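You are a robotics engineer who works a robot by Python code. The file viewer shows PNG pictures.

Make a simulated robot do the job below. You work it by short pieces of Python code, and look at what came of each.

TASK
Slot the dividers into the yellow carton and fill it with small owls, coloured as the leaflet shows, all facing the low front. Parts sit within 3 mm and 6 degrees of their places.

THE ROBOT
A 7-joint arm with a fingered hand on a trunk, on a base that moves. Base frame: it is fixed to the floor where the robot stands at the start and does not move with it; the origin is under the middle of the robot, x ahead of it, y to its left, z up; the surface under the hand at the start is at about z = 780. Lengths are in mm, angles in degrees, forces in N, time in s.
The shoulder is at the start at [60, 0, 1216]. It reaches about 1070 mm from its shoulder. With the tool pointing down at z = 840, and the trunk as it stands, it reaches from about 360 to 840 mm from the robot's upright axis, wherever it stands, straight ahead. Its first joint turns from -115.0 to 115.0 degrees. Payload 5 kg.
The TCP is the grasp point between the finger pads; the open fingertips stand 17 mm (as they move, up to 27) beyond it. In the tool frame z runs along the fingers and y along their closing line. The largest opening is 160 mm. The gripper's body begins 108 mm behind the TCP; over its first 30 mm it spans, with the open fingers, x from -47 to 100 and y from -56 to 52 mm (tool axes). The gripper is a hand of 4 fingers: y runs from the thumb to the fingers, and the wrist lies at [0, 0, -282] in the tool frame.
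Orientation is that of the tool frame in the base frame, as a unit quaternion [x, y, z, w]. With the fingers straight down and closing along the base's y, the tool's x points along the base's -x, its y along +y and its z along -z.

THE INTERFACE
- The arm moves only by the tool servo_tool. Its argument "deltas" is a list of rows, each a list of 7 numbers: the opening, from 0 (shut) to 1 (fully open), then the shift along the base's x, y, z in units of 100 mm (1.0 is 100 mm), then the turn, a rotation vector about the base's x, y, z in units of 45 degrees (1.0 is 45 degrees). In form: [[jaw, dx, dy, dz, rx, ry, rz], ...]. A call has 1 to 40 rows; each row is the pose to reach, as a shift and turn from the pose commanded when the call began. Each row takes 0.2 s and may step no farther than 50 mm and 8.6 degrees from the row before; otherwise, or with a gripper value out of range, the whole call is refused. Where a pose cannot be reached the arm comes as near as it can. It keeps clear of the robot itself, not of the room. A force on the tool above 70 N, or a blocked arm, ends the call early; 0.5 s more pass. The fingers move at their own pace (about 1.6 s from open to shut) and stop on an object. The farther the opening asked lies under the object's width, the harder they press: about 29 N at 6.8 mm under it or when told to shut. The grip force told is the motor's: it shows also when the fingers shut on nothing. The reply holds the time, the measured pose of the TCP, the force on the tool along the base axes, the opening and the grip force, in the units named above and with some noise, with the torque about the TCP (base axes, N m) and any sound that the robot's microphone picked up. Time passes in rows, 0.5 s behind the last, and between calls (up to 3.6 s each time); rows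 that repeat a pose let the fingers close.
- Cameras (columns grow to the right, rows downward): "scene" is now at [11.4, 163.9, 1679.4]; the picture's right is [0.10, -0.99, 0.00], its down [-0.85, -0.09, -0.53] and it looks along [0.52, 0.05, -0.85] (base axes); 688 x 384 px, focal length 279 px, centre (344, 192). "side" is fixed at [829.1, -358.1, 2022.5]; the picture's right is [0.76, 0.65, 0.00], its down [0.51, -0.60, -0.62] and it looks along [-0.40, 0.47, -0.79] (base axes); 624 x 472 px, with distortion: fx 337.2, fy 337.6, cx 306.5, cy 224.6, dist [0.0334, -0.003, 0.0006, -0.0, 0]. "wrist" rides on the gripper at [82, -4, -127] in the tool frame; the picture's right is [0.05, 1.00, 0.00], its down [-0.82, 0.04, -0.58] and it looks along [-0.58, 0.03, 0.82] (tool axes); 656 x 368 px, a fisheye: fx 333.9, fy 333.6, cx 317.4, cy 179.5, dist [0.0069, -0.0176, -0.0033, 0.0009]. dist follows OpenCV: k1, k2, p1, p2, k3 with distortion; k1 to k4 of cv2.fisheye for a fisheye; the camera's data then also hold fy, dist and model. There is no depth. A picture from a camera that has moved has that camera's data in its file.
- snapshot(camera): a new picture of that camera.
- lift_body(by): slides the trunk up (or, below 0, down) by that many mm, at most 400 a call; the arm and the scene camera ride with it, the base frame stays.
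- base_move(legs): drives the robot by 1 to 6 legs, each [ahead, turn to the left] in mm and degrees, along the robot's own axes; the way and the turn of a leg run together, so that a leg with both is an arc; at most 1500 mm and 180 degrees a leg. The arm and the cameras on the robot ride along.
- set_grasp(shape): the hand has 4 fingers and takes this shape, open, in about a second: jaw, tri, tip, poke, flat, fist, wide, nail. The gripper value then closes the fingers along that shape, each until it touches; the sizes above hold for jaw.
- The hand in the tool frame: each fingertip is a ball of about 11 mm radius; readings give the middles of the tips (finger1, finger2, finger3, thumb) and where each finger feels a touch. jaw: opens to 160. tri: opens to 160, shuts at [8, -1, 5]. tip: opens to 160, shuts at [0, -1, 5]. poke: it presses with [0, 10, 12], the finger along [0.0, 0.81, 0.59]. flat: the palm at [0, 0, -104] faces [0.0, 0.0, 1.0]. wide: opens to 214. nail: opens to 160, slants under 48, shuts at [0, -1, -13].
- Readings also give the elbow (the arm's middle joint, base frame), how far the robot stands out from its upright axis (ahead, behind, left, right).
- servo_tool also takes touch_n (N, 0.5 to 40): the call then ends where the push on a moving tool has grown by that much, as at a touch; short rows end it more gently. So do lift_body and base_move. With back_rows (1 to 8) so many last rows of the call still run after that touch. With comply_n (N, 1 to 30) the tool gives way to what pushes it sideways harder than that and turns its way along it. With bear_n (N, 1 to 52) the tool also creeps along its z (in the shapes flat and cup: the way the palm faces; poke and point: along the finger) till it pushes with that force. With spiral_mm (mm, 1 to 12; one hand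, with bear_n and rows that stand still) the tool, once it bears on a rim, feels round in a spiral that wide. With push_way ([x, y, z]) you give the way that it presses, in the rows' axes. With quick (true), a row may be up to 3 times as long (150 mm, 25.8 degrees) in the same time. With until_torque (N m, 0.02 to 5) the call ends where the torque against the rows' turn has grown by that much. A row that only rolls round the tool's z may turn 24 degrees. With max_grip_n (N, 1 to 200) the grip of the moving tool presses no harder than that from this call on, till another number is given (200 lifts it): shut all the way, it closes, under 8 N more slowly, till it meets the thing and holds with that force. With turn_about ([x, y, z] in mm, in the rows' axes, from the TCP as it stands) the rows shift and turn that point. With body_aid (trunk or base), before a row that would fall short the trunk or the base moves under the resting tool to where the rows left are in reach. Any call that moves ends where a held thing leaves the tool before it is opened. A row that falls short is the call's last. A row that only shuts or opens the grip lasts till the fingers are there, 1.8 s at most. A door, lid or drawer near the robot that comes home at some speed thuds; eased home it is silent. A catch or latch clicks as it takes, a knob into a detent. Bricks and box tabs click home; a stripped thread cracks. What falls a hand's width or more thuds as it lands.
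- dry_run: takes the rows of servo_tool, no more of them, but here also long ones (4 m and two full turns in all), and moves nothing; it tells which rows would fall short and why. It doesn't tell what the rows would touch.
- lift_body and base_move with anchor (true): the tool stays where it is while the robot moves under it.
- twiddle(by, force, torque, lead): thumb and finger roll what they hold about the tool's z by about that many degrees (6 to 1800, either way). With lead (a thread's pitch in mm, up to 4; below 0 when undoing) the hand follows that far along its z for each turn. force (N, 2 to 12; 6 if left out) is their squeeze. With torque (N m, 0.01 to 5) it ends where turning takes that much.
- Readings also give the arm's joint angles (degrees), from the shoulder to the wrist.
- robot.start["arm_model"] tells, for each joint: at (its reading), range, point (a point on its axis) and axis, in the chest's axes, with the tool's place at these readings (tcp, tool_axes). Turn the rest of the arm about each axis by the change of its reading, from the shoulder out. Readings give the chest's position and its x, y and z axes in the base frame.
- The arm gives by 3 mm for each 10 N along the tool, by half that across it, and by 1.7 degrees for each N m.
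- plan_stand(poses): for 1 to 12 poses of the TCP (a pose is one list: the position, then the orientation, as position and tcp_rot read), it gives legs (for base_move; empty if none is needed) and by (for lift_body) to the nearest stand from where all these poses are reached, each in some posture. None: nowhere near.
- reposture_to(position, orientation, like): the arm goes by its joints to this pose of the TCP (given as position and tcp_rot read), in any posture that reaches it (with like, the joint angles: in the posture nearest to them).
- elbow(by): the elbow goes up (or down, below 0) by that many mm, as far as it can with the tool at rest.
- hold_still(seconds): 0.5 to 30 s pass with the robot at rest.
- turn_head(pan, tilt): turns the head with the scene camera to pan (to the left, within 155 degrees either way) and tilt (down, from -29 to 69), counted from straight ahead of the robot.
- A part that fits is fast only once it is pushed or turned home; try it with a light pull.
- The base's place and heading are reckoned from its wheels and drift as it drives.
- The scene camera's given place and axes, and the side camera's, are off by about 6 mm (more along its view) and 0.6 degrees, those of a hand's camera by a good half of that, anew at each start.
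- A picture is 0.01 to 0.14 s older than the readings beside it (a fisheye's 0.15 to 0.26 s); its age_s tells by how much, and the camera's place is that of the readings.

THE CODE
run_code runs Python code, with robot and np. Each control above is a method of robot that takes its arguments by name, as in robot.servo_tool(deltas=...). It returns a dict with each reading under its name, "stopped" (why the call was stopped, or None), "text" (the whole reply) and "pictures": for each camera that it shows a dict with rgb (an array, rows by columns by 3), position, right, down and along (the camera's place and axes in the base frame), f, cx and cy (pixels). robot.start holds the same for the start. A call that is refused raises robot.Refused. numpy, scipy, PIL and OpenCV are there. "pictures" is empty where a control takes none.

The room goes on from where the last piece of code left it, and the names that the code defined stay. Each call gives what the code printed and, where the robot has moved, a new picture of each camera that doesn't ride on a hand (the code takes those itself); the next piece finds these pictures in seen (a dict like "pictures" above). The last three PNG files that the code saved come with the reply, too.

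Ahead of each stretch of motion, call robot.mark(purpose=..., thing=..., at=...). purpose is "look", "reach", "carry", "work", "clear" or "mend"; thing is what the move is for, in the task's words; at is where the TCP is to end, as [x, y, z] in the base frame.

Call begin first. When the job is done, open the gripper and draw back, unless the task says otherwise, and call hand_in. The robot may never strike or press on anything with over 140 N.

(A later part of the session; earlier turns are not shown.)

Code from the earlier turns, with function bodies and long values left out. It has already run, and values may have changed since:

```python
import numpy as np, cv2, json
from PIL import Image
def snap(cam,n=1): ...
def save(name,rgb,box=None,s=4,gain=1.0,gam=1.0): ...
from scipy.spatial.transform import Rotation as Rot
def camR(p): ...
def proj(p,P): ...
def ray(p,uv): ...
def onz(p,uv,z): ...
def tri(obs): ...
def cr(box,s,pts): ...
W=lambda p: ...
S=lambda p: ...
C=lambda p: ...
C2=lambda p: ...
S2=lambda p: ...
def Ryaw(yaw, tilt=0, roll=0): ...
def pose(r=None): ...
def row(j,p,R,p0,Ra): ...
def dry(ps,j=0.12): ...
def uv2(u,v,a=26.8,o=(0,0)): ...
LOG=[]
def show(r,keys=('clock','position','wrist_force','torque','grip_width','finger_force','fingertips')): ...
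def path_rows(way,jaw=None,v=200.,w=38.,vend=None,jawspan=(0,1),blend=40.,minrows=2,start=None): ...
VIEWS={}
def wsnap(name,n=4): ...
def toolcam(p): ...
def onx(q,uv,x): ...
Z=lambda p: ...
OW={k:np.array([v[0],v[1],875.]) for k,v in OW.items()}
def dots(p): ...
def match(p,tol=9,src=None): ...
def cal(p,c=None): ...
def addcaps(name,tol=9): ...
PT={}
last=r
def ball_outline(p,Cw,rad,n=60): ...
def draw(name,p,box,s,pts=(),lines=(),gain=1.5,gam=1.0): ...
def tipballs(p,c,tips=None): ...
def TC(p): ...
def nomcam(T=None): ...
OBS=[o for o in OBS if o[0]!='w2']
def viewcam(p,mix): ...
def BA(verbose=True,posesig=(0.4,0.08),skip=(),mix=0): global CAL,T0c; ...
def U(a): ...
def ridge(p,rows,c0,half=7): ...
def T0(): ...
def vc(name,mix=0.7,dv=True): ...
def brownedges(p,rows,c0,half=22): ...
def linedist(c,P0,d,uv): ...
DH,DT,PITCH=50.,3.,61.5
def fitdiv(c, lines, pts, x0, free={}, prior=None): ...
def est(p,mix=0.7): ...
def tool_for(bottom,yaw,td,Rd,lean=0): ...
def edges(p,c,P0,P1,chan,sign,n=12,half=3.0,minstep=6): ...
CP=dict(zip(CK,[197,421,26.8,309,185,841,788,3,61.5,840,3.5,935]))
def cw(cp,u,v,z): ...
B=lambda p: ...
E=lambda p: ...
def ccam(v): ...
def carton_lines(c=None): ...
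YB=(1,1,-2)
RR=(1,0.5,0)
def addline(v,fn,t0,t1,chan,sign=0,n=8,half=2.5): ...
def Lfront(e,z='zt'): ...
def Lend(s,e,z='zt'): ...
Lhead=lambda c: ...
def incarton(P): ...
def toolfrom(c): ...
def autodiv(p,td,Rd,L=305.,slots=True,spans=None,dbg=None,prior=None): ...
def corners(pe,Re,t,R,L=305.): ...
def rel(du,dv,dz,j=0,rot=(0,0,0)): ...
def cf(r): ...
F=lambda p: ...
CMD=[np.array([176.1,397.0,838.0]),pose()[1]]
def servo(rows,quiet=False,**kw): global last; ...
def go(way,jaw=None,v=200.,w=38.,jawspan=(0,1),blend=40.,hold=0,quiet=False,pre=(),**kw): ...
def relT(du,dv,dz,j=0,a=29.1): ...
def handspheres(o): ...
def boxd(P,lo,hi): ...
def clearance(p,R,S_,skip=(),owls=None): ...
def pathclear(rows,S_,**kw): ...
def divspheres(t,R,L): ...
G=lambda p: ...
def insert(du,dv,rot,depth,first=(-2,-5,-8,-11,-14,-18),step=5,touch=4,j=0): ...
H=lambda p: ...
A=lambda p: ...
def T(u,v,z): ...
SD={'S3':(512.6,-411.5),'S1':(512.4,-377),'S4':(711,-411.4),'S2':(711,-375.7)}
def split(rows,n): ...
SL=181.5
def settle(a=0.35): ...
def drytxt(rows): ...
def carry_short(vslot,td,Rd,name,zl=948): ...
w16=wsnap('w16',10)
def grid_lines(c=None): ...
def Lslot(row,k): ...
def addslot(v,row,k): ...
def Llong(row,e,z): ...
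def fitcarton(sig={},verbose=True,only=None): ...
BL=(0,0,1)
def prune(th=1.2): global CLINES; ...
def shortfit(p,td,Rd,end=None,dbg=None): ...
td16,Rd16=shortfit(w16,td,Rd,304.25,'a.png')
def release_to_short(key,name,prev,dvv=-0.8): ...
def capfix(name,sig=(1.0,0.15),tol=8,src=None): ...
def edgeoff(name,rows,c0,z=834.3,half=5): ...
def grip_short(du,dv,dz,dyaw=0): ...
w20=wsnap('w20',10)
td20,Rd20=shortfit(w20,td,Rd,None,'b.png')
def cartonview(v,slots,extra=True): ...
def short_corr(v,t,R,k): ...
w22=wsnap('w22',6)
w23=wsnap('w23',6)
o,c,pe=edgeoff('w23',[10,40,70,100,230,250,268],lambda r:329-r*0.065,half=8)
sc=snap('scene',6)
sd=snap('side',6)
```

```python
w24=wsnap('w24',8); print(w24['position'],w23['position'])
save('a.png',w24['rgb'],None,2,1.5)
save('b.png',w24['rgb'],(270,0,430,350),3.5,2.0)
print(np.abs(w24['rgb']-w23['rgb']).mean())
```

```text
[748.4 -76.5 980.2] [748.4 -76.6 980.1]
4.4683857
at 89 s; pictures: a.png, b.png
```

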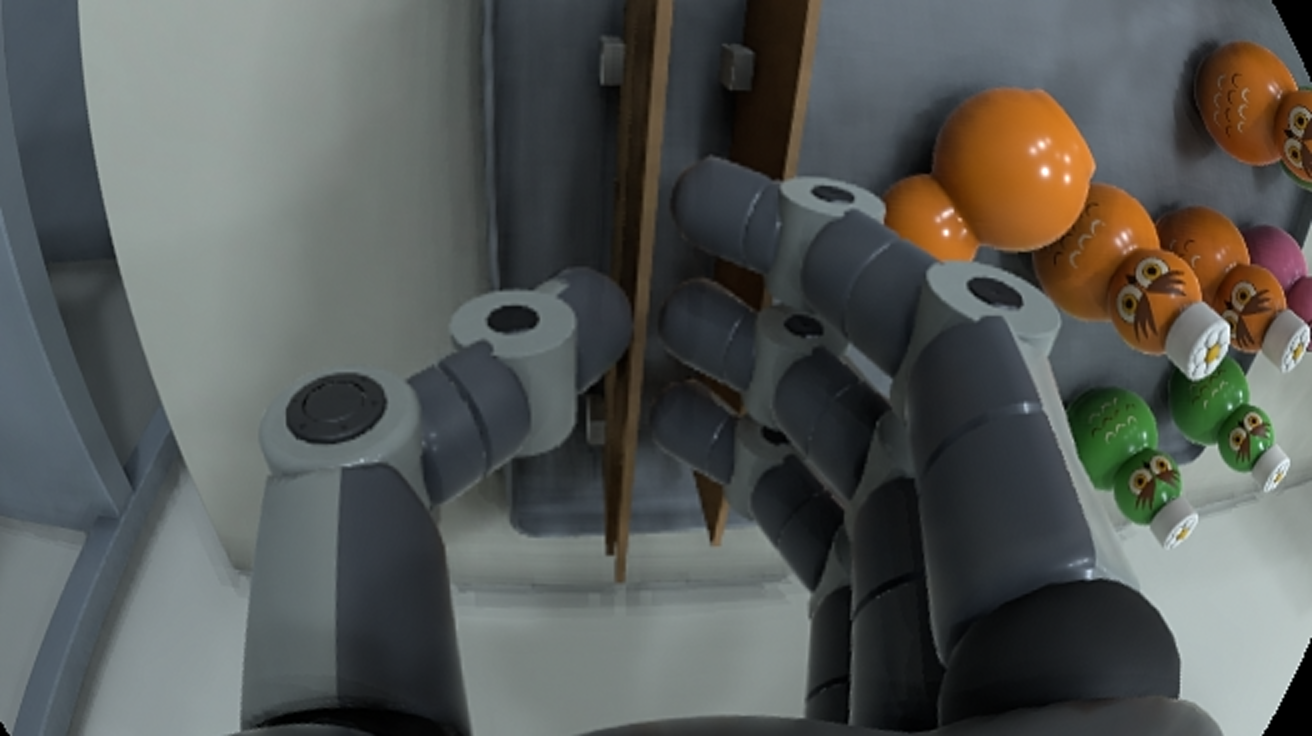

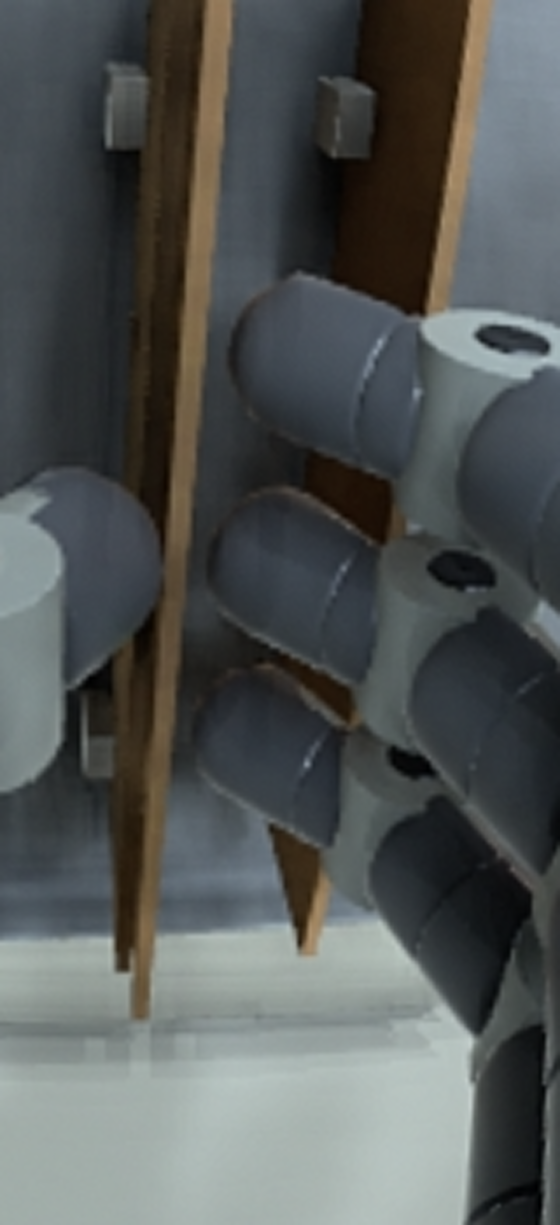

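```python
OWfallen=OW.pop('r2c2'); PT.pop('r2c2',None); OBS=[o for o in OBS if True]
c,m=capfix('w24'); pe,Re=toolfrom(c); print(m.keys(),pe@U(29.1),pe@U(119.1),pe[2])
A=lambda p:cr((270,0),3.5,p)
def uvz(P): P=np.atleast_2d(P); return np.c_[P@U(29.1),P@U(119.1),P[:,2]]
print('S4 far',uvz(onz(c,A((122,972)),834.3)),'S2 far',uvz(onz(c,A((307,954)),834.3)))
for z in (844,846,848,850): print(z,'X far',uvz(onz(c,A((141,1020)),z)),'near',uvz(onz(c,A([(218,20),(195,380)]),z)).ravel())
# holder block top, from an earlier two-view look at an empty holder
print('block',uvz(tri([(vc('w14'),Z((612,60))),(vc('w18'),Z((487,68)))])[0]),tri([(vc('w14'),Z((612,60))),(vc('w18'),Z((487,68)))])[1])
print('S4 block left',uvz(onz(c,A([(107,80),(107,150),(140,80)]),798)))
save('a.png',w24['rgb'],(295,0,355,80),14,2.4)
save('b.png',w24['rgb'],(285,180,335,300),10,2.2)
sd=snap('side',8); save('c.png',sd['rgb'],(335,355,415,410),14,1.6)
```

```text
dict_keys(['r1c3', 'r2c3']) 698.4500011202998 -412.03885140771075 853.9785408893586
S4 far [[ 803.41 -414.75  834.3 ]] S2 far [[ 801.17 -376.92  834.3 ]]
844 X far [[ 806.97 -411.73  844.  ]] near [ 627.9  -411.54  844.    673.54 -411.01  844.  ]
846 X far [[ 804.16 -412.06  846.  ]] near [ 627.73 -411.87  846.    672.69 -411.35  846.  ]
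848 X far [[ 801.35 -412.38  848.  ]] near [ 627.55 -412.2   848.    671.84 -411.69  848.  ]
850 X far [[ 798.55 -412.71  850.  ]] near [ 627.37 -412.53  850.    670.99 -412.02  850.  ]
block [[ 447.82 -417.06  791.37]] [0.4, 0.4]
S4 block left [[ 642.3  -420.33  798.  ]
 [ 653.57 -419.84  798.  ]
 [ 642.14 -415.3   798.  ]]
at 89 s; pictures: a.png, b.png, c.png
```

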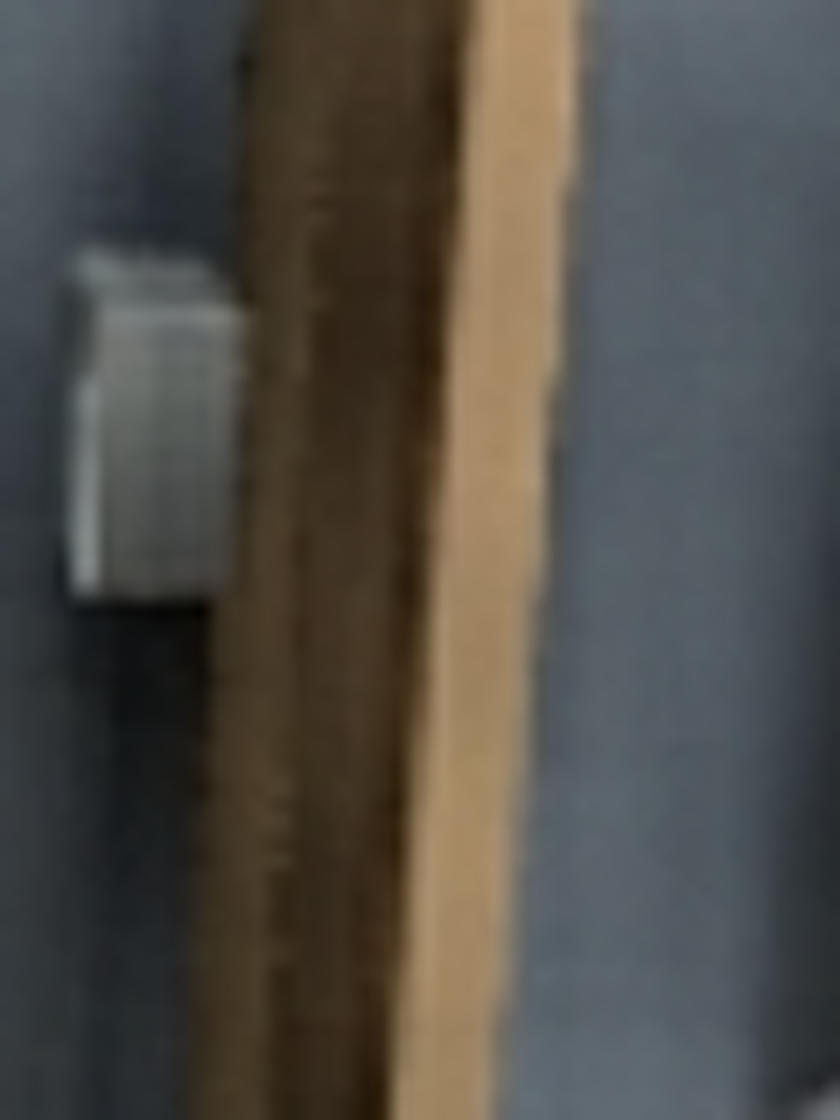

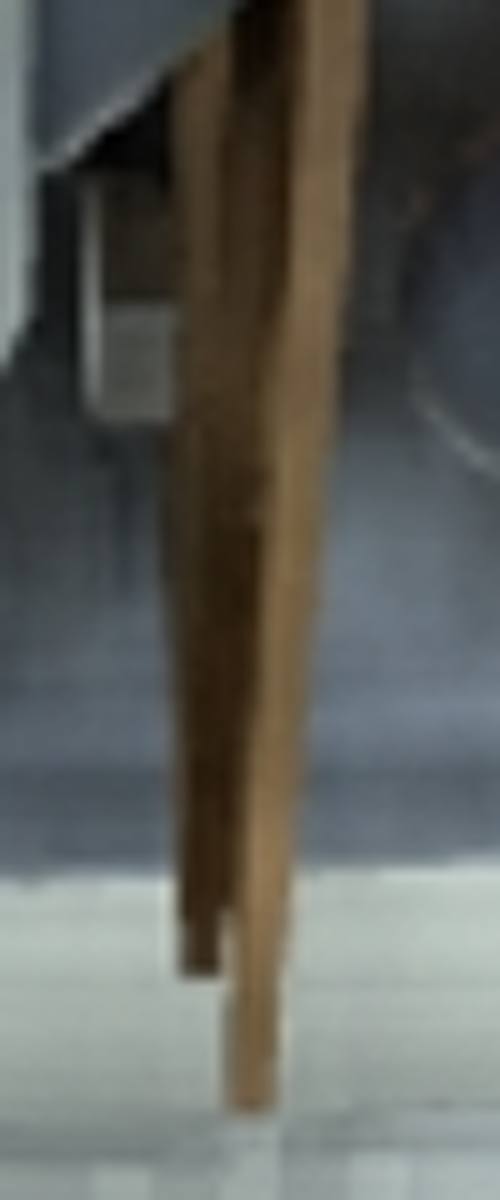

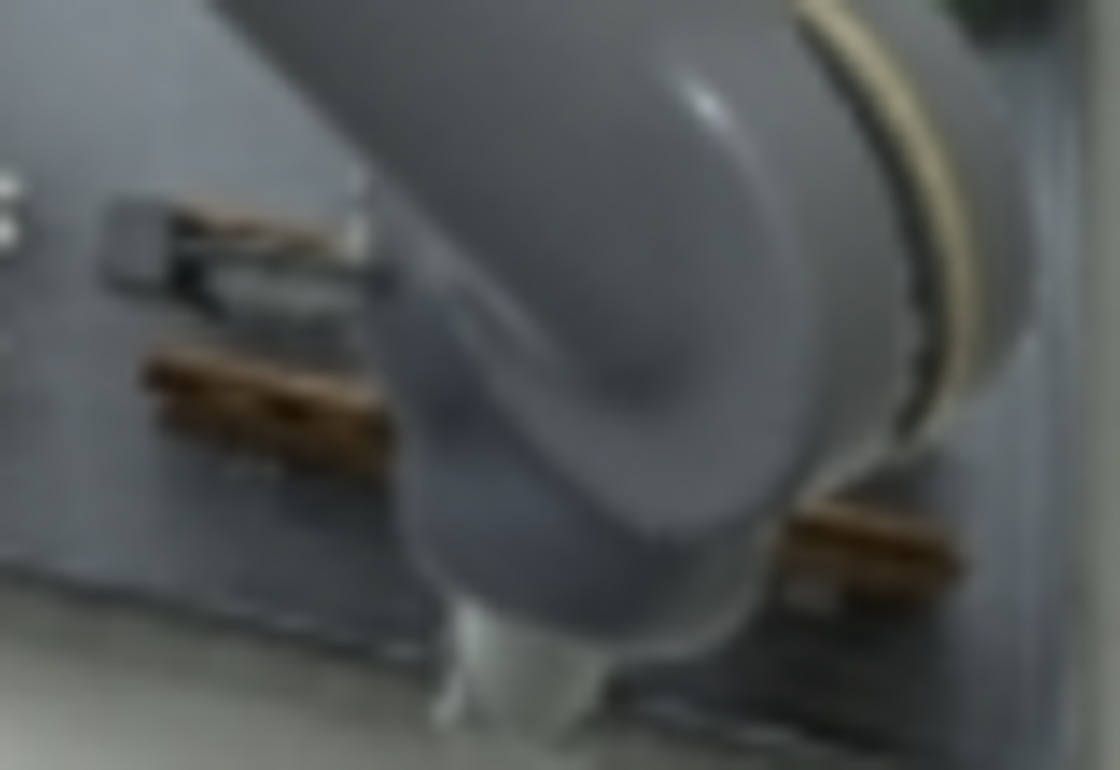

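```python
A=lambda p:cr((130,0),6,p); B=lambda p:cr((140,0),6,p)
for a,b in zip([(253,247),(293,240),(302,335),(260,335)],[(290,440),(340,432),(350,550),(298,552)]):
    X,e=tri([(vc('w3'),A(a)),(vc('w10'),B(b))]); print(uvz(X),e)
def width(p,rows,c0):
    a=np.asarray(p['rgb'],float)[...,0]; out=[]
    for r_ in rows:
        c=int(round(c0(r_))); seg=a[r_-2:r_+3,c-9:c+10].mean(0); i=seg.argmax(); top=np.median(seg[seg>0.9*seg.max()])
        L=seg[:3].mean();R_=seg[-3:].mean(); mid=int(np.mean(np.nonzero(seg>0.9*seg.max())[0]))
        out.append(np.clip((seg[:mid]-L)/(top-L),0,1).sum()+np.clip((seg[mid:]-R_)/(top-R_),0,1).sum())
    return np.mean(out)
for nm,c0 in [('w14',lambda r:327.5-r*0.062),('w15',lambda r:338-r*0.075),('w18',lambda r:337.5-r*0.085),('w6',lambda r:339-r*0.075),('w24',lambda r:332.5-r*0.068)]:
    p=VIEWS[nm]; w=width(p,range(5,60,5),c0); h=vc(nm)['position'][2]; print(nm,w,h,w*(h-834.3))
```

```text
[[ 571.46 -408.68  800.25]] [0.4, 0.4]
[[ 571.27 -404.05  798.93]] [0.3, 0.3]
[[ 583.27 -404.18  798.36]] [0.2, 0.2]
[[ 582.51 -408.87  800.29]] [0.2, 0.2]
w14 7.468842562105741 978.0724323264692 1073.8136618174008
w15 8.097495197999448 956.5668127915757 990.0549294544819
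w18 6.62121239313521 980.7887334535809 969.9330173975305
w6 8.097143984417938 957.0441022976231 993.8766695419794
w24 7.64708364908678 980.1074381076639 1115.00167586835
at 89 s; pictures: none, as the robot has not moved
```

```python
robot.mark(purpose='mend',thing='second short divider',at=list(T(694.6,-412.4,849.8)))
j=8/160
# tool is at z 854.0 (camera) / 853.0 (command)
r=servo([relT(-1.8,-0.2,-1.2,j),relT(-3.4,-0.3,-2.8,j),relT(-3.6,-0.3,-3.8,j)],touch_n=3)
r=servo([[0]*7]*3)
w25=wsnap('w25',4); save('a.png',w25['rgb'],None,2,1.5)
c,m=capfix('w25'); pe25,Re25=toolfrom(c); print(uvz(pe25),uvz(CMD[0]))
```

```text
stopped: None | ypr [29.35, 0.01, 6.28] | {'clock': 89.5, 'position': [805.8, -23.7, 850.4], 'wrist_force': [0.0, -0.1, 0.3], 'torque': [-0.01, -0.01, 0.01], 'grip_width': 8.4, 'finger_force': 0.0, 'fingertips': [[29.0, 14.3, 5.9], [-0.9, 13.9, 6.3], [-29.7, 13.7, 6.7], [0.3, -16.1, 4.4]]}
   read-cmd [-0.69 -0.49  1.2 ] [-0.19 -0.09  0.25]
stopped: None | ypr [29.24, 0.02, 6.29] | {'clock': 90.7, 'position': [805.8, -23.5, 850.5], 'wrist_force': [-0.8, 0.5, -0.2], 'torque': [0.01, 0.01, 0.02], 'grip_width': 0.3, 'finger_force': 28.8, 'fingertips': [[29.3, 8.7, 6.0], [0.4, 9.6, 6.1], [-29.6, 9.1, 5.1], [-0.1, -11.5, 3.0]]}
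    ['touch: [[29.8, 1.2, 5.1], [0.2, 1.4, 5.0], [-30.2, 1.2, 5.8], [0.0, -1.9, 5.3]]']
   read-cmd [-0.69 -0.29  1.3 ] [-0.2  -0.09  0.14]
[[ 692.87 -412.19  850.16]] [[ 693.4 -412.5  849.2]]
at 91 s; pictures: scene, side, a.png
```

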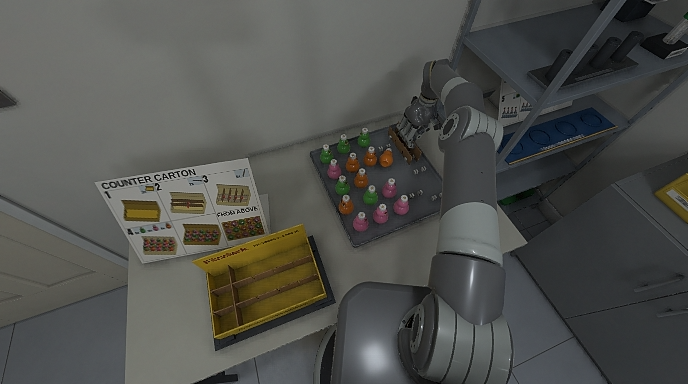

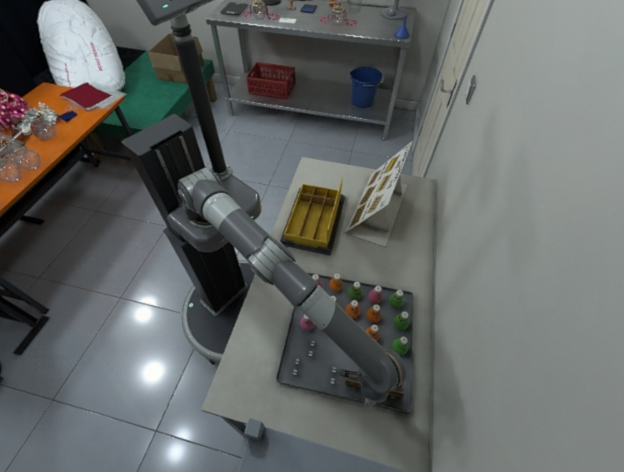

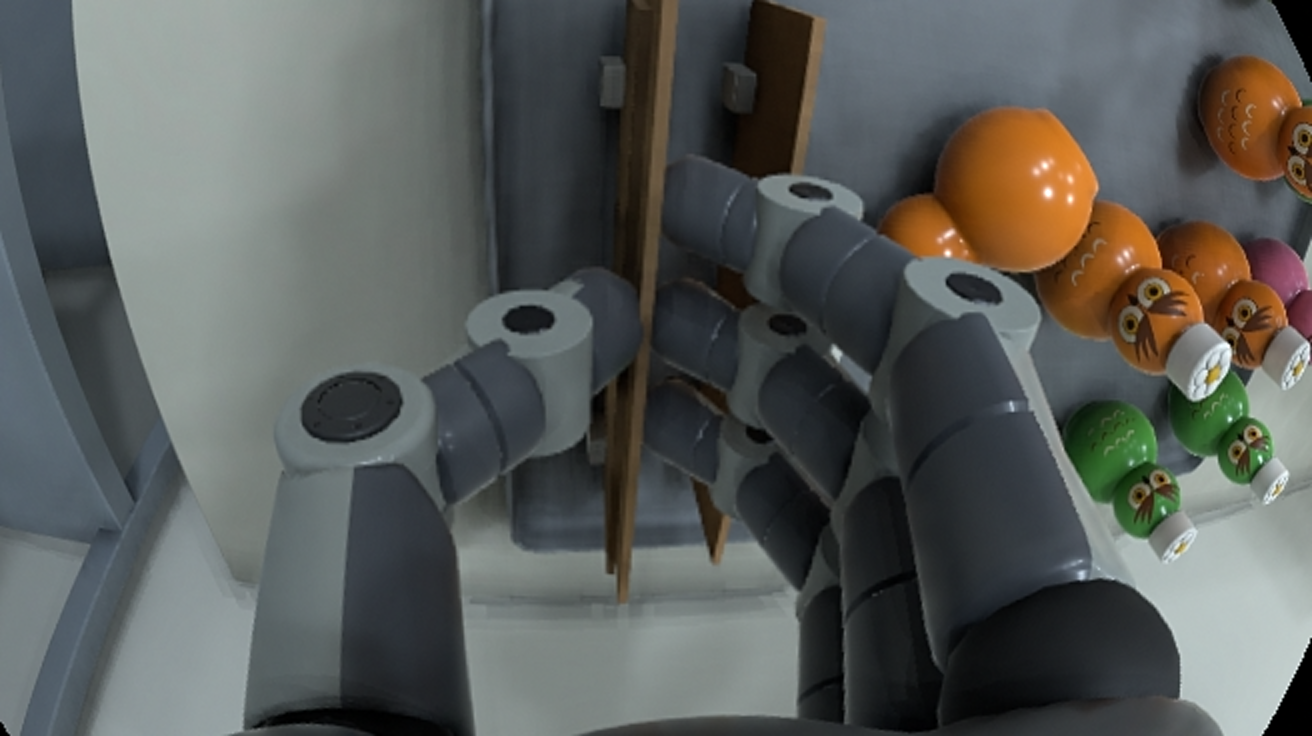

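```python
p=CMD[0].copy()
r=go([((p[0],p[1],925),CMD[1])],v=130)
w26=wsnap('w26',4); save('a.png',w26['rgb'],None,2,1.5)
hc=cal(nomcam())
d=ray(hc,Z((623,603)))[0]; print([hc['position']+d*(z-hc['position'][2])/d[2] for z in (0,0.7,1.4)])
```

```text
stopped: None | ypr [29.23, -0.17, 6.12] | {'clock': 92.3, 'position': [805.9, -22.8, 926.7], 'wrist_force': [-0.2, 0.1, 0.0], 'torque': [-0.01, 0.0, 0.02], 'grip_width': 0.3, 'finger_force': 29.4, 'fingertips': [[29.3, 8.7, 6.0], [0.4, 9.6, 6.1], [-29.8, 9.3, 5.7], [-0.1, -11.5, 3.0]]}
    ['touch: [[30.2, 1.4, 5.0], [-0.3, 1.1, 4.4], [-30.1, 0.7, 4.9], [0.2, -2.2, 3.8]]']
   read-cmd [-0.59  0.41  1.7 ] [-0.25 -0.34  0.13]
[array([-106.26,   -0.25,    0.  ]), array([-107.29,   -0.21,    0.7 ]), array([-108.32,   -0.17,    1.4 ])]
at 92 s; pictures: scene, side, a.png
```

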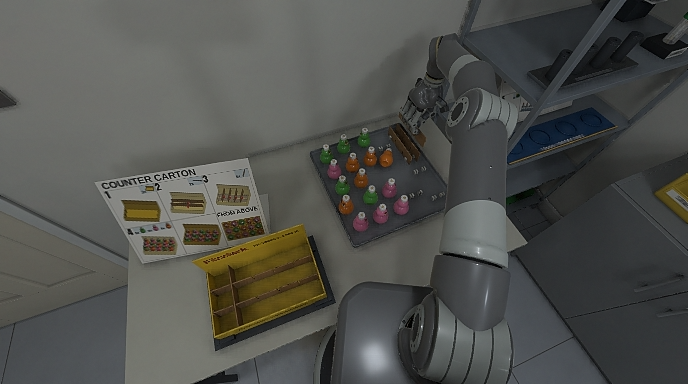

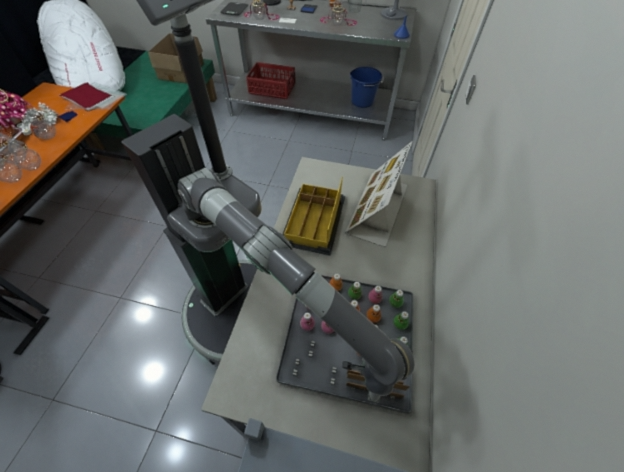

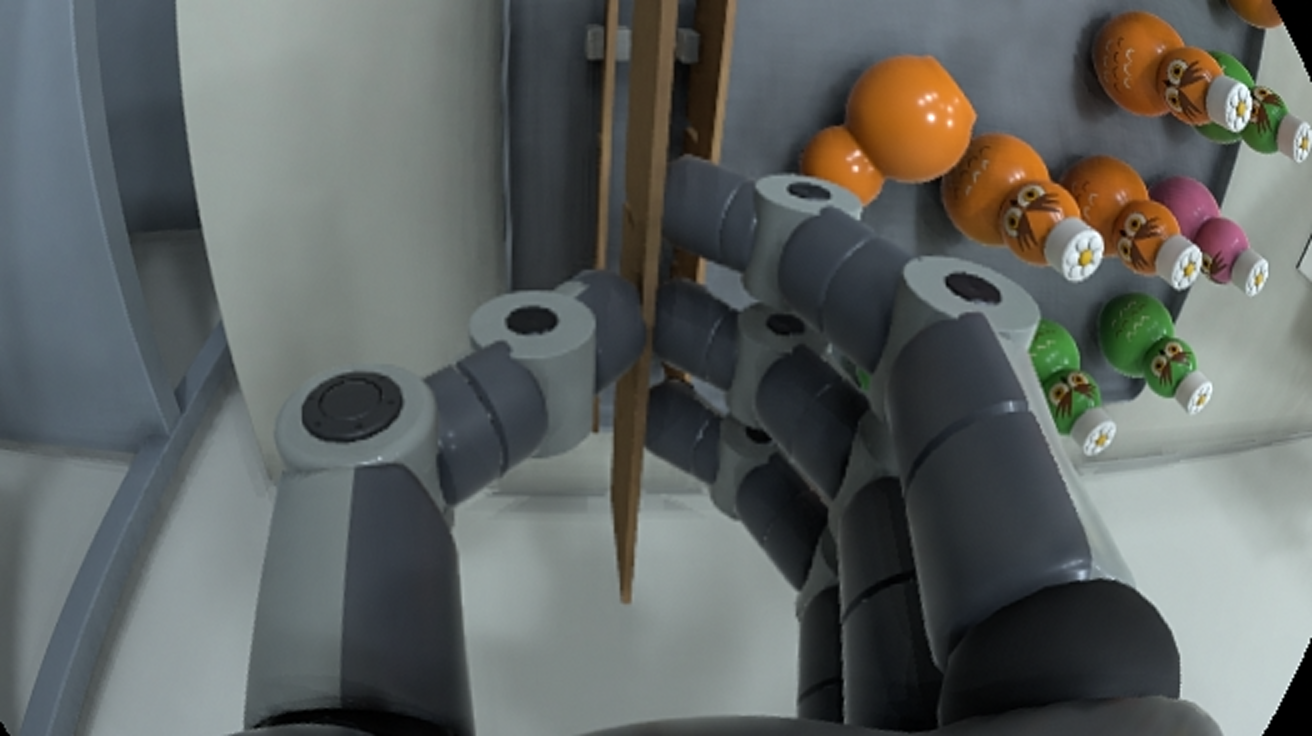

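```python
w26['rgb']=snap('wrist',10)['rgb']
ims=[]
td,Rd=np.array([-16.5,0.3,0.7]),Rot.from_rotvec([6.3,0,0],degrees=True)
td26,Rd26=shortfit(w26,td,Rd,301.0)
for p,t,R in [(w16,td16,Rd16),(w20,td20,Rd20),(w26,td26,Rd26)]:
    P=[t+R.apply([30.9+dx,-1.5,z]) for dx,z in [(3.9,50),(-3.9,50),(1.8,42),(-1.8,42),(-1.8,25),(1.8,25)]]
    ims.append(draw(None,p,(300,70,340,130),11,pts=[proj(hc,P)],gain=2.2))
Image.fromarray(np.hstack(ims)).save('a.png')
```

```text
short fit [-16.46   0.48   0.76   5.74   0.06  -0.34] 17 10 20 med 0.53 end row [313.06 301.02]
at 92 s; pictures: a.png
```

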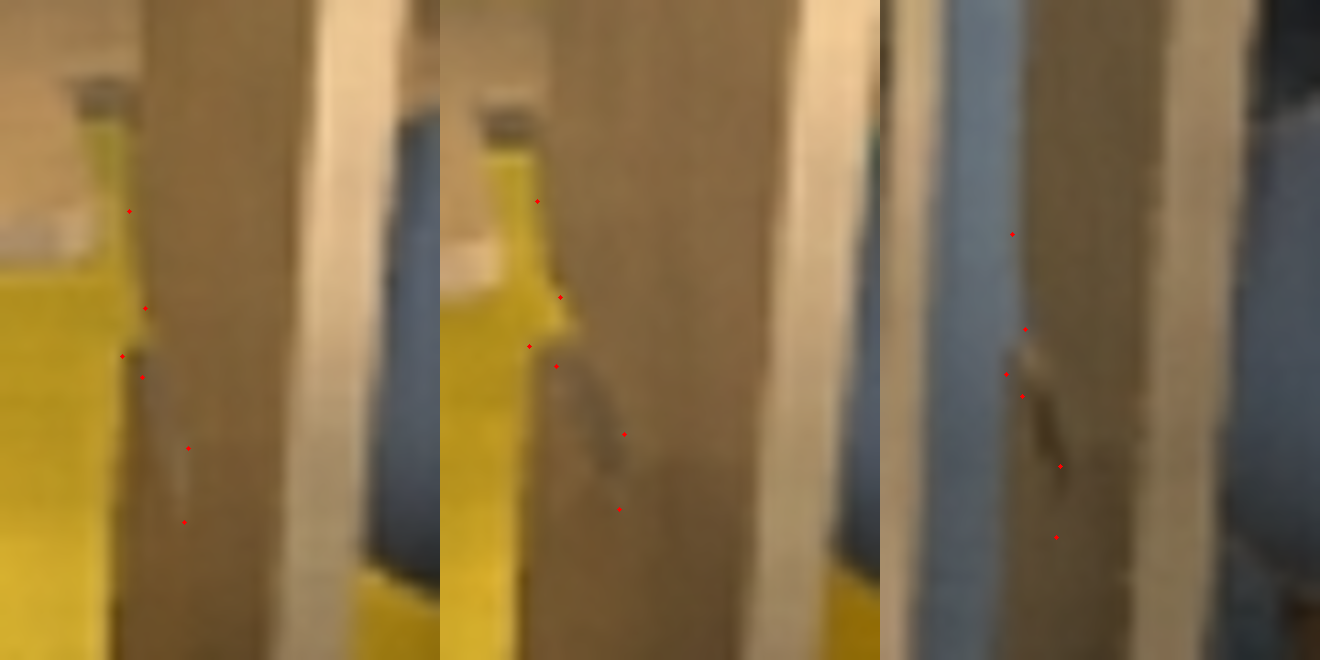

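```python
td,Rd=np.array([-15.6,0.5,0.15]),Rd26
def carry_short(vslot,td,Rd,name,zl=952,purpose='carry'):
    pt,Rt=tool_for(cw(CP,-1.6,vslot,853),CP['yaw'],td,Rd)
    p=CMD[0].copy()
    way=[((p[0],p[1],zl),CMD[1]),(cw(CP,45,-300,950),Rt),(cw(CP,-24,-200,938),Rt),(pt+[0,0,18]-22*U(CP['yaw']+90)-4*U(CP['yaw']),Rt),(pt,Rt)]
    rows=path_rows(way,0,v=230,w=38,blend=25,start=tuple(CMD))
    a=pathclear(rows,handspheres(0)); b=pathclear(rows,divspheres(td,Rd,SL)); print(len(rows),a,b)
    assert a['header'][0]>10 and b['owl'][0]>12 and b['header'][0]>0.3 and b['walls'][0]>5
    d=drytxt(rows); assert d.startswith('every'),d
    robot.mark(purpose=purpose,thing=name,at=[pt[0],pt[1],838])
    r=servo(rows+[rows[-1]]*3); return r
def cmd_corr(t,R,k):
    vs=k*CP['P']+(CP['of']+CP['ob'])/2
    zb=(CMD[0]+CMD[1].apply(t+R.apply([0,0,DH])))[2]
    pt,Rt=tool_for(cw(CP,0,vs,zb),CP['yaw'],t,R)
    d=incarton(pt)[0]-incarton(CMD[0])[0]; w=(Rt*CMD[1].inv()).as_rotvec(degrees=True); w=np.array([w@U(CP['yaw']),w@U(CP['yaw']+90),w[2]])
    print('by command: shift',d,'turn',w,'bottom z',zb); return d,w,zb
r=carry_short(0.5*CP['P']+0.25,td,Rd,'second short divider',purpose='mend')
w27=wsnap('w27',10)
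td27,Rd27=shortfit(w27,td,Rd,None,'b.png')
e=cartonview('w27',[('f',-0.5),('f',-1.5),('b',-0.5),('b',-1.5)],[(Lend(1,1),0.03,0.4,YB),(Lend(-1,1),0.05,0.9,YB),(Lfront(0),0.03,0.22,RR),(Lfront(0),0.85,0.98,RR),(Llong('f',1.5,50),0.1,0.55,BL),(Llong('b',1.5,50),0.05,0.22,BL),(Lhead,0.03,0.25,YB),(Lhead,0.5,0.8,YB)])
draw('a.png',w27,(0,0,540,368),2.6,pts=e,lines=[proj(ccam('w27'),l) for l in carton_lines()+grid_lines()],gain=1.5)
d,w_,zb=short_corr('w27',td27,Rd27,0.5); d2,w2_,zb2=cmd_corr(td27,Rd27,0.5)
```

```text
22 {'header': (66.0, 22.0), 'walls': (59.2, 22.0), 'leaflet': (92.4, 22.0), 'owl': (59.6, 11.3)} {'header': (0.9, 22.0), 'walls': (7.8, 22.0), 'leaflet': (59.3, 22.0), 'owl': (25.0, 12.0)}
stopped: None | ypr [26.39, -0.19, 5.84] | {'clock': 97.4, 'position': [169.3, 441.2, 903.9], 'wrist_force': [0.1, 0.4, -0.1], 'torque': [0.02, 0.01, -0.04], 'grip_width': 0.3, 'finger_force': 29.2, 'fingertips': [[29.3, 8.7, 6.0], [0.4, 9.6, 6.1], [-29.8, 9.3, 5.7], [-0.1, -11.5, 3.0]]}
    ['touch: [[30.1, 0.7, 4.6], [0.4, 1.3, 4.3], [-30.2, 1.4, 4.1], [0.4, -2.9, 3.3]]']
   read-cmd [ 0.65 -0.22  0.81] [ 0.17 -0.09  0.09]
short fit [-15.6    0.52   0.23   6.35   0.09  -0.36] 19 20 20 med 0.41 end row [313.24 300.89]
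cost 84.6 {'cx': (197.9, 0.35), 'cy': (421.58, 0.37), 'yaw': (26.63, 0.06), 'Li': (307.41, 0.83), 'Di': (183.05, 0.55), 'zt': (843.7, 0.51), 'zf': (792.71, 0.61), 'tw': (3.78, 0.09), 'P': (61.89, 0.19), 'zg': (843.45, 0.53), 'go': (4.65, 0.13), 'zh': (937.79, 0.43), 'of': (0.11, 0.17), 'ob': (0.4, 0.15), 'uf': (0.04, 0.17), 'ub': (-0.14, 0.19)}
w27 [ 0.86  0.14  0.2  -0.02  0.12 -0.02]
cost 91.0 {'cx': (197.88, 0.35), 'cy': (421.56, 0.37), 'yaw': (26.65, 0.05), 'Li': (307.62, 0.82), 'Di': (183.13, 0.55), 'zt': (843.57, 0.51), 'zf': (792.53, 0.61), 'tw': (3.8, 0.09), 'P': (61.92, 0.19), 'zg': (843.3, 0.52), 'go': (4.65, 0.13), 'zh': (937.7, 0.42), 'of': (0.08, 0.15), 'ob': (0.29, 0.13), 'uf': (0.04, 0.17), 'ub': (-0.18, 0.18)}
w27 [ 1.36  0.32  0.27 -0.1  -0.1  -0.06]
[(-0.0, 1.2, 3), (-0.5, 0.3, 3), (0.8, 0.2, 3), (0.2, 0.1, 3), (-0.3, 0.1, 8), (-0.0, 0.2, 8), (0.3, 0.3, 7), (-0.1, 0.1, 7), (-0.2, 0.5, 8), (-0.2, 0.2, 7), (0.2, 0.1, 6), (-0.1, 0.4, 7)]
[[-91.08  31.42 853.41]
 [ 90.42  31.67 854.04]
 [-91.25  31.99 903.41]
 [ 90.25  32.24 904.03]]
tool [[-16.1   31.65 903.83]] cmd [[-17.21  30.86 903.09]] read [[-16.74  30.37 903.9 ]]
shift [ 0.5  -0.98  0.05] turn [0.66 0.2  0.02] bottom z 853.7260708793189
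by command: shift [ 1.61 -0.16 -0.01] turn [ 0.62 -0.04 -0.02] bottom z 852.9219315358728
at 97 s; pictures: scene, side, b.png, a.png
```

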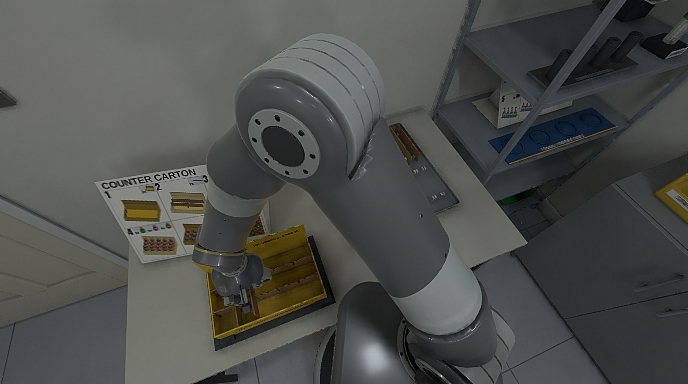

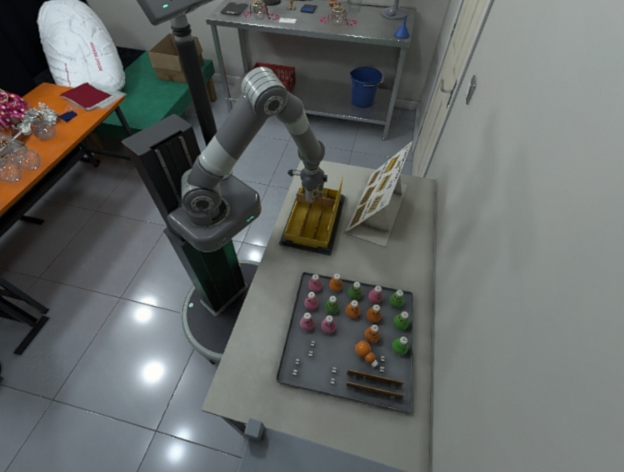

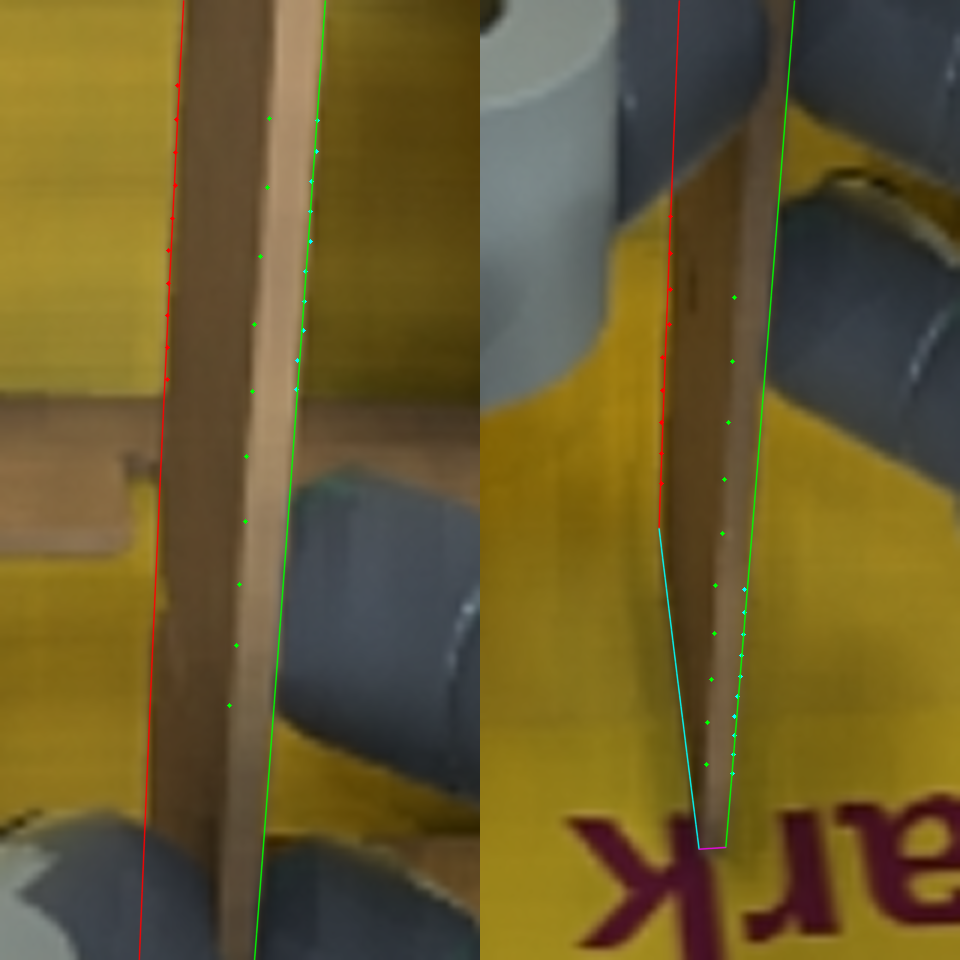

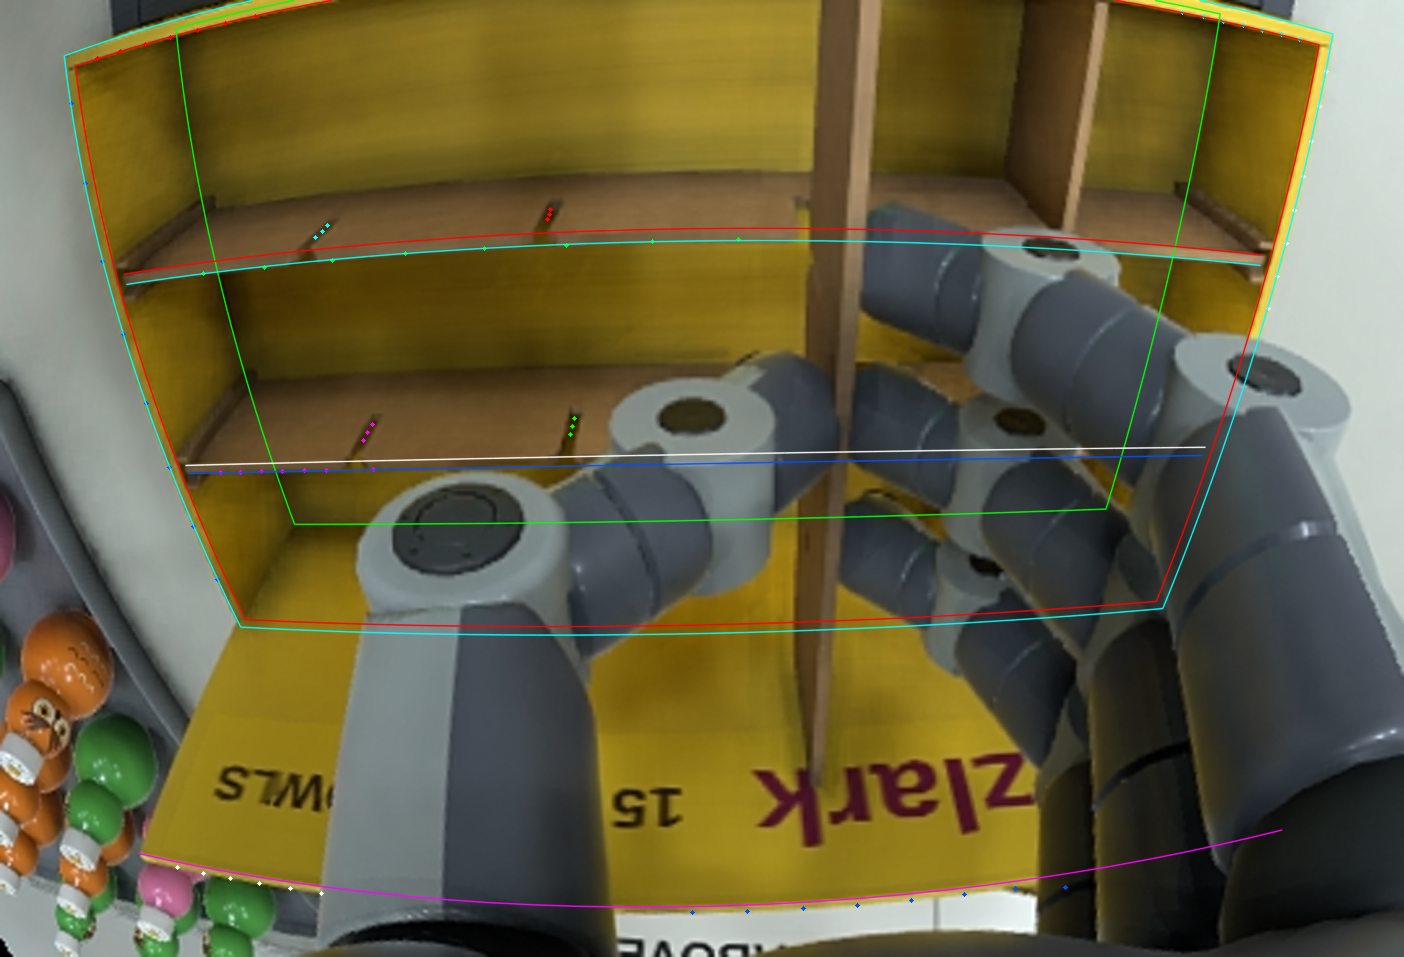

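```python
def touching(r=None):
    r=r or last; t=r.get('touch')
    return t is not None and ('[' in str(t)[1:])
r=insert(1.25,-0.4,(0.6,0,0),62,touch=5)
print(repr(r.get('touch')))
if r['position'][2]<844.5:
    j=16/160
    r=servo([[j,0,0,0,0,0,0]]*2); print(repr(r.get('touch')),touching())
w28=wsnap('w28',4); save('a.png',w28['rgb'],None,2,1.3)
```

```text
stopped: stopped in row 16: the force on the tool changed by as much as was asked; the commanded pose now lies on the row's line, as far along as the tool got | ypr [26.28, -0.27, 6.18] | {'clock': 101.3, 'position': [170.0, 440.7, 840.1], 'wrist_force': [0.7, 0.3, 0.5], 'torque': [-0.02, 0.05, -0.02], 'grip_width': 0.3, 'finger_force': 29.2, 'fingertips': [[30.6, 8.5, 6.6], [0.4, 9.6, 6.1], [-30.8, 9.2, 5.1], [-0.1, -11.5, 3.0]]}
    ['touch: [[29.7, 1.2, 4.6], [0.4, 1.0, 5.1], [-29.0, 1.5, 4.7], [-0.1, -2.3, 3.5]]']
   read-cmd [ 0.05 -0.93 -0.02] [-0.04 -0.27 -0.02]
  carton frame: tcp [-16.33  29.61 840.1 ] F [ 0.76 -0.05  0.5 ] T [ 0.    0.05 -0.02]
[[29.7, 1.2, 4.6], [0.4, 1.0, 5.1], [-29.0, 1.5, 4.7], [-0.1, -2.3, 3.5]]
stopped: None | ypr [26.37, -0.52, 6.24] | {'clock': 102.7, 'position': [170.0, 440.8, 839.9], 'wrist_force': [0.0, 0.2, -0.7], 'torque': [0.01, 0.03, 0.02], 'grip_width': 16.2, 'finger_force': 0.2, 'fingertips': [[29.7, 18.0, 5.8], [-0.4, 18.4, 5.7], [-29.9, 17.7, 5.6], [-0.4, -21.0, 3.7]]}
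   read-cmd [ 0.05 -0.83 -0.22] [ 0.13 -0.48  0.07]
None False
at 103 s; pictures: scene, side, a.png
```

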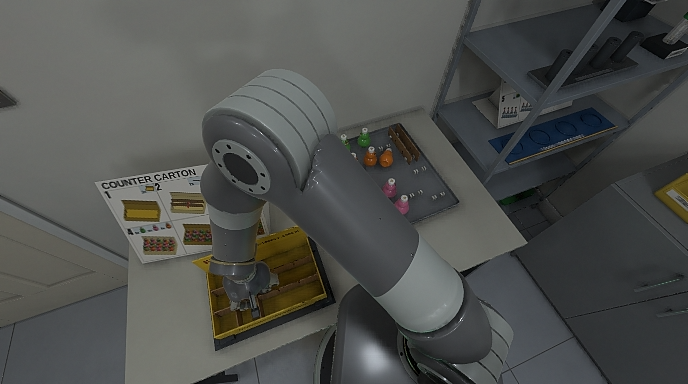

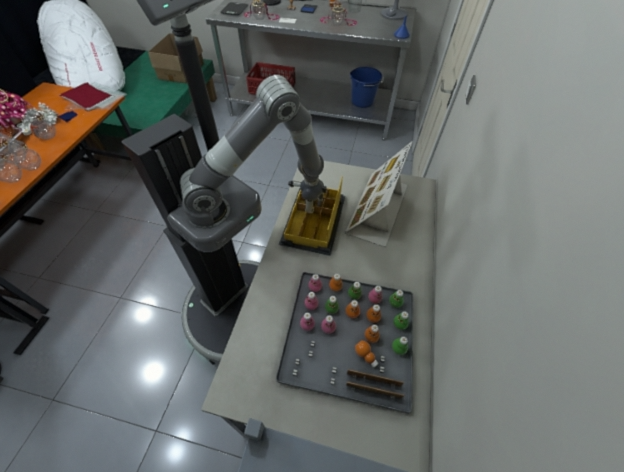

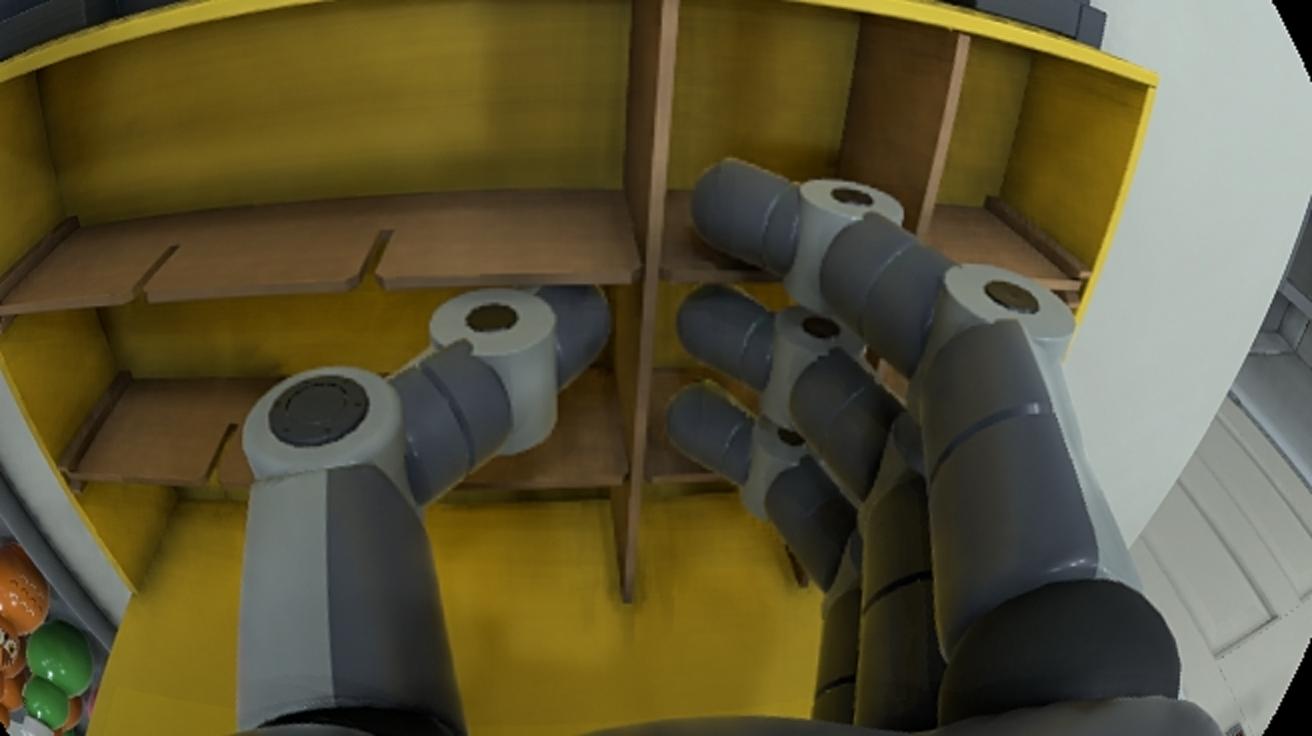

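```python
def to_short(key,name,prev,vtop):
    assert not touching()
    p=CMD[0].copy(); v0=incarton(p)[0,1]; j=10/160
    g=T(SD[key][0]-14.0,vtop-0.7,853); Rg=Ryaw(29.1,0,-6.5)
    way=[(p+[0,0,62],CMD[1]),(cw(CP,-12,min(-190,v0-80),925),Rg),(cw(CP,55,-300,930),Rg),(g+[0,0,66],Rg),(g,Rg)]
    rows=path_rows(way,j,v=230,w=38,blend=25,jawspan=(0.25,0.4),start=tuple(CMD)); pc=pathclear(rows,handspheres(16)); print(len(rows),pc)
    assert pc['header'][0]>5 and pc['owl'][0]>15
    d=drytxt(rows); assert d.startswith('every'),d
    robot.mark(purpose='reach',thing=name,at=[g[0],g[1],831])
    return servo(rows+[rows[-1]]*3)
r=to_short('S4','third short divider','second short divider',-414.0)
w29=wsnap('w29',6); save('a.png',w29['rgb'],None,2,1.5)
o,c,pe=edgeoff('w29',[10,40,70,100,230,250,268],lambda r:329-r*0.065,half=8); print(o)
```

```text
24 {'header': (45.1, 0.0), 'walls': (34.4, 0.0), 'leaflet': (88.9, 5.3), 'owl': (32.4, 15.3)}
stopped: None | ypr [29.0, 0.12, 6.42] | {'clock': 108.3, 'position': [809.0, -22.8, 856.6], 'wrist_force': [0.8, 0.6, 0.2], 'torque': [0.01, -0.03, 0.02], 'grip_width': 9.4, 'finger_force': 0.0, 'fingertips': [[29.5, 16.4, 5.7], [0.1, 15.2, 5.8], [-30.8, 15.7, 6.0], [-0.4, -17.0, 4.4]]}
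   read-cmd [-1.7   0.58  3.6 ] [-0.12  0.06 -0.1 ]
tool 695.1755168461061 -413.85289760876697 855.427708528157 cmd 696.9999999999998 -414.69999999999976 853.0000000000001 yaw [29.05  0.11  6.39]
[[-67.35  -0.15]
 [-53.62  -0.17]
 [-39.42  -0.31]
 [-24.47  -0.17]
 [ 59.42  -0.38]
 [ 77.48  -0.51]
 [ 95.85  -0.42]]
at 108 s; pictures: scene, side, a.png
```

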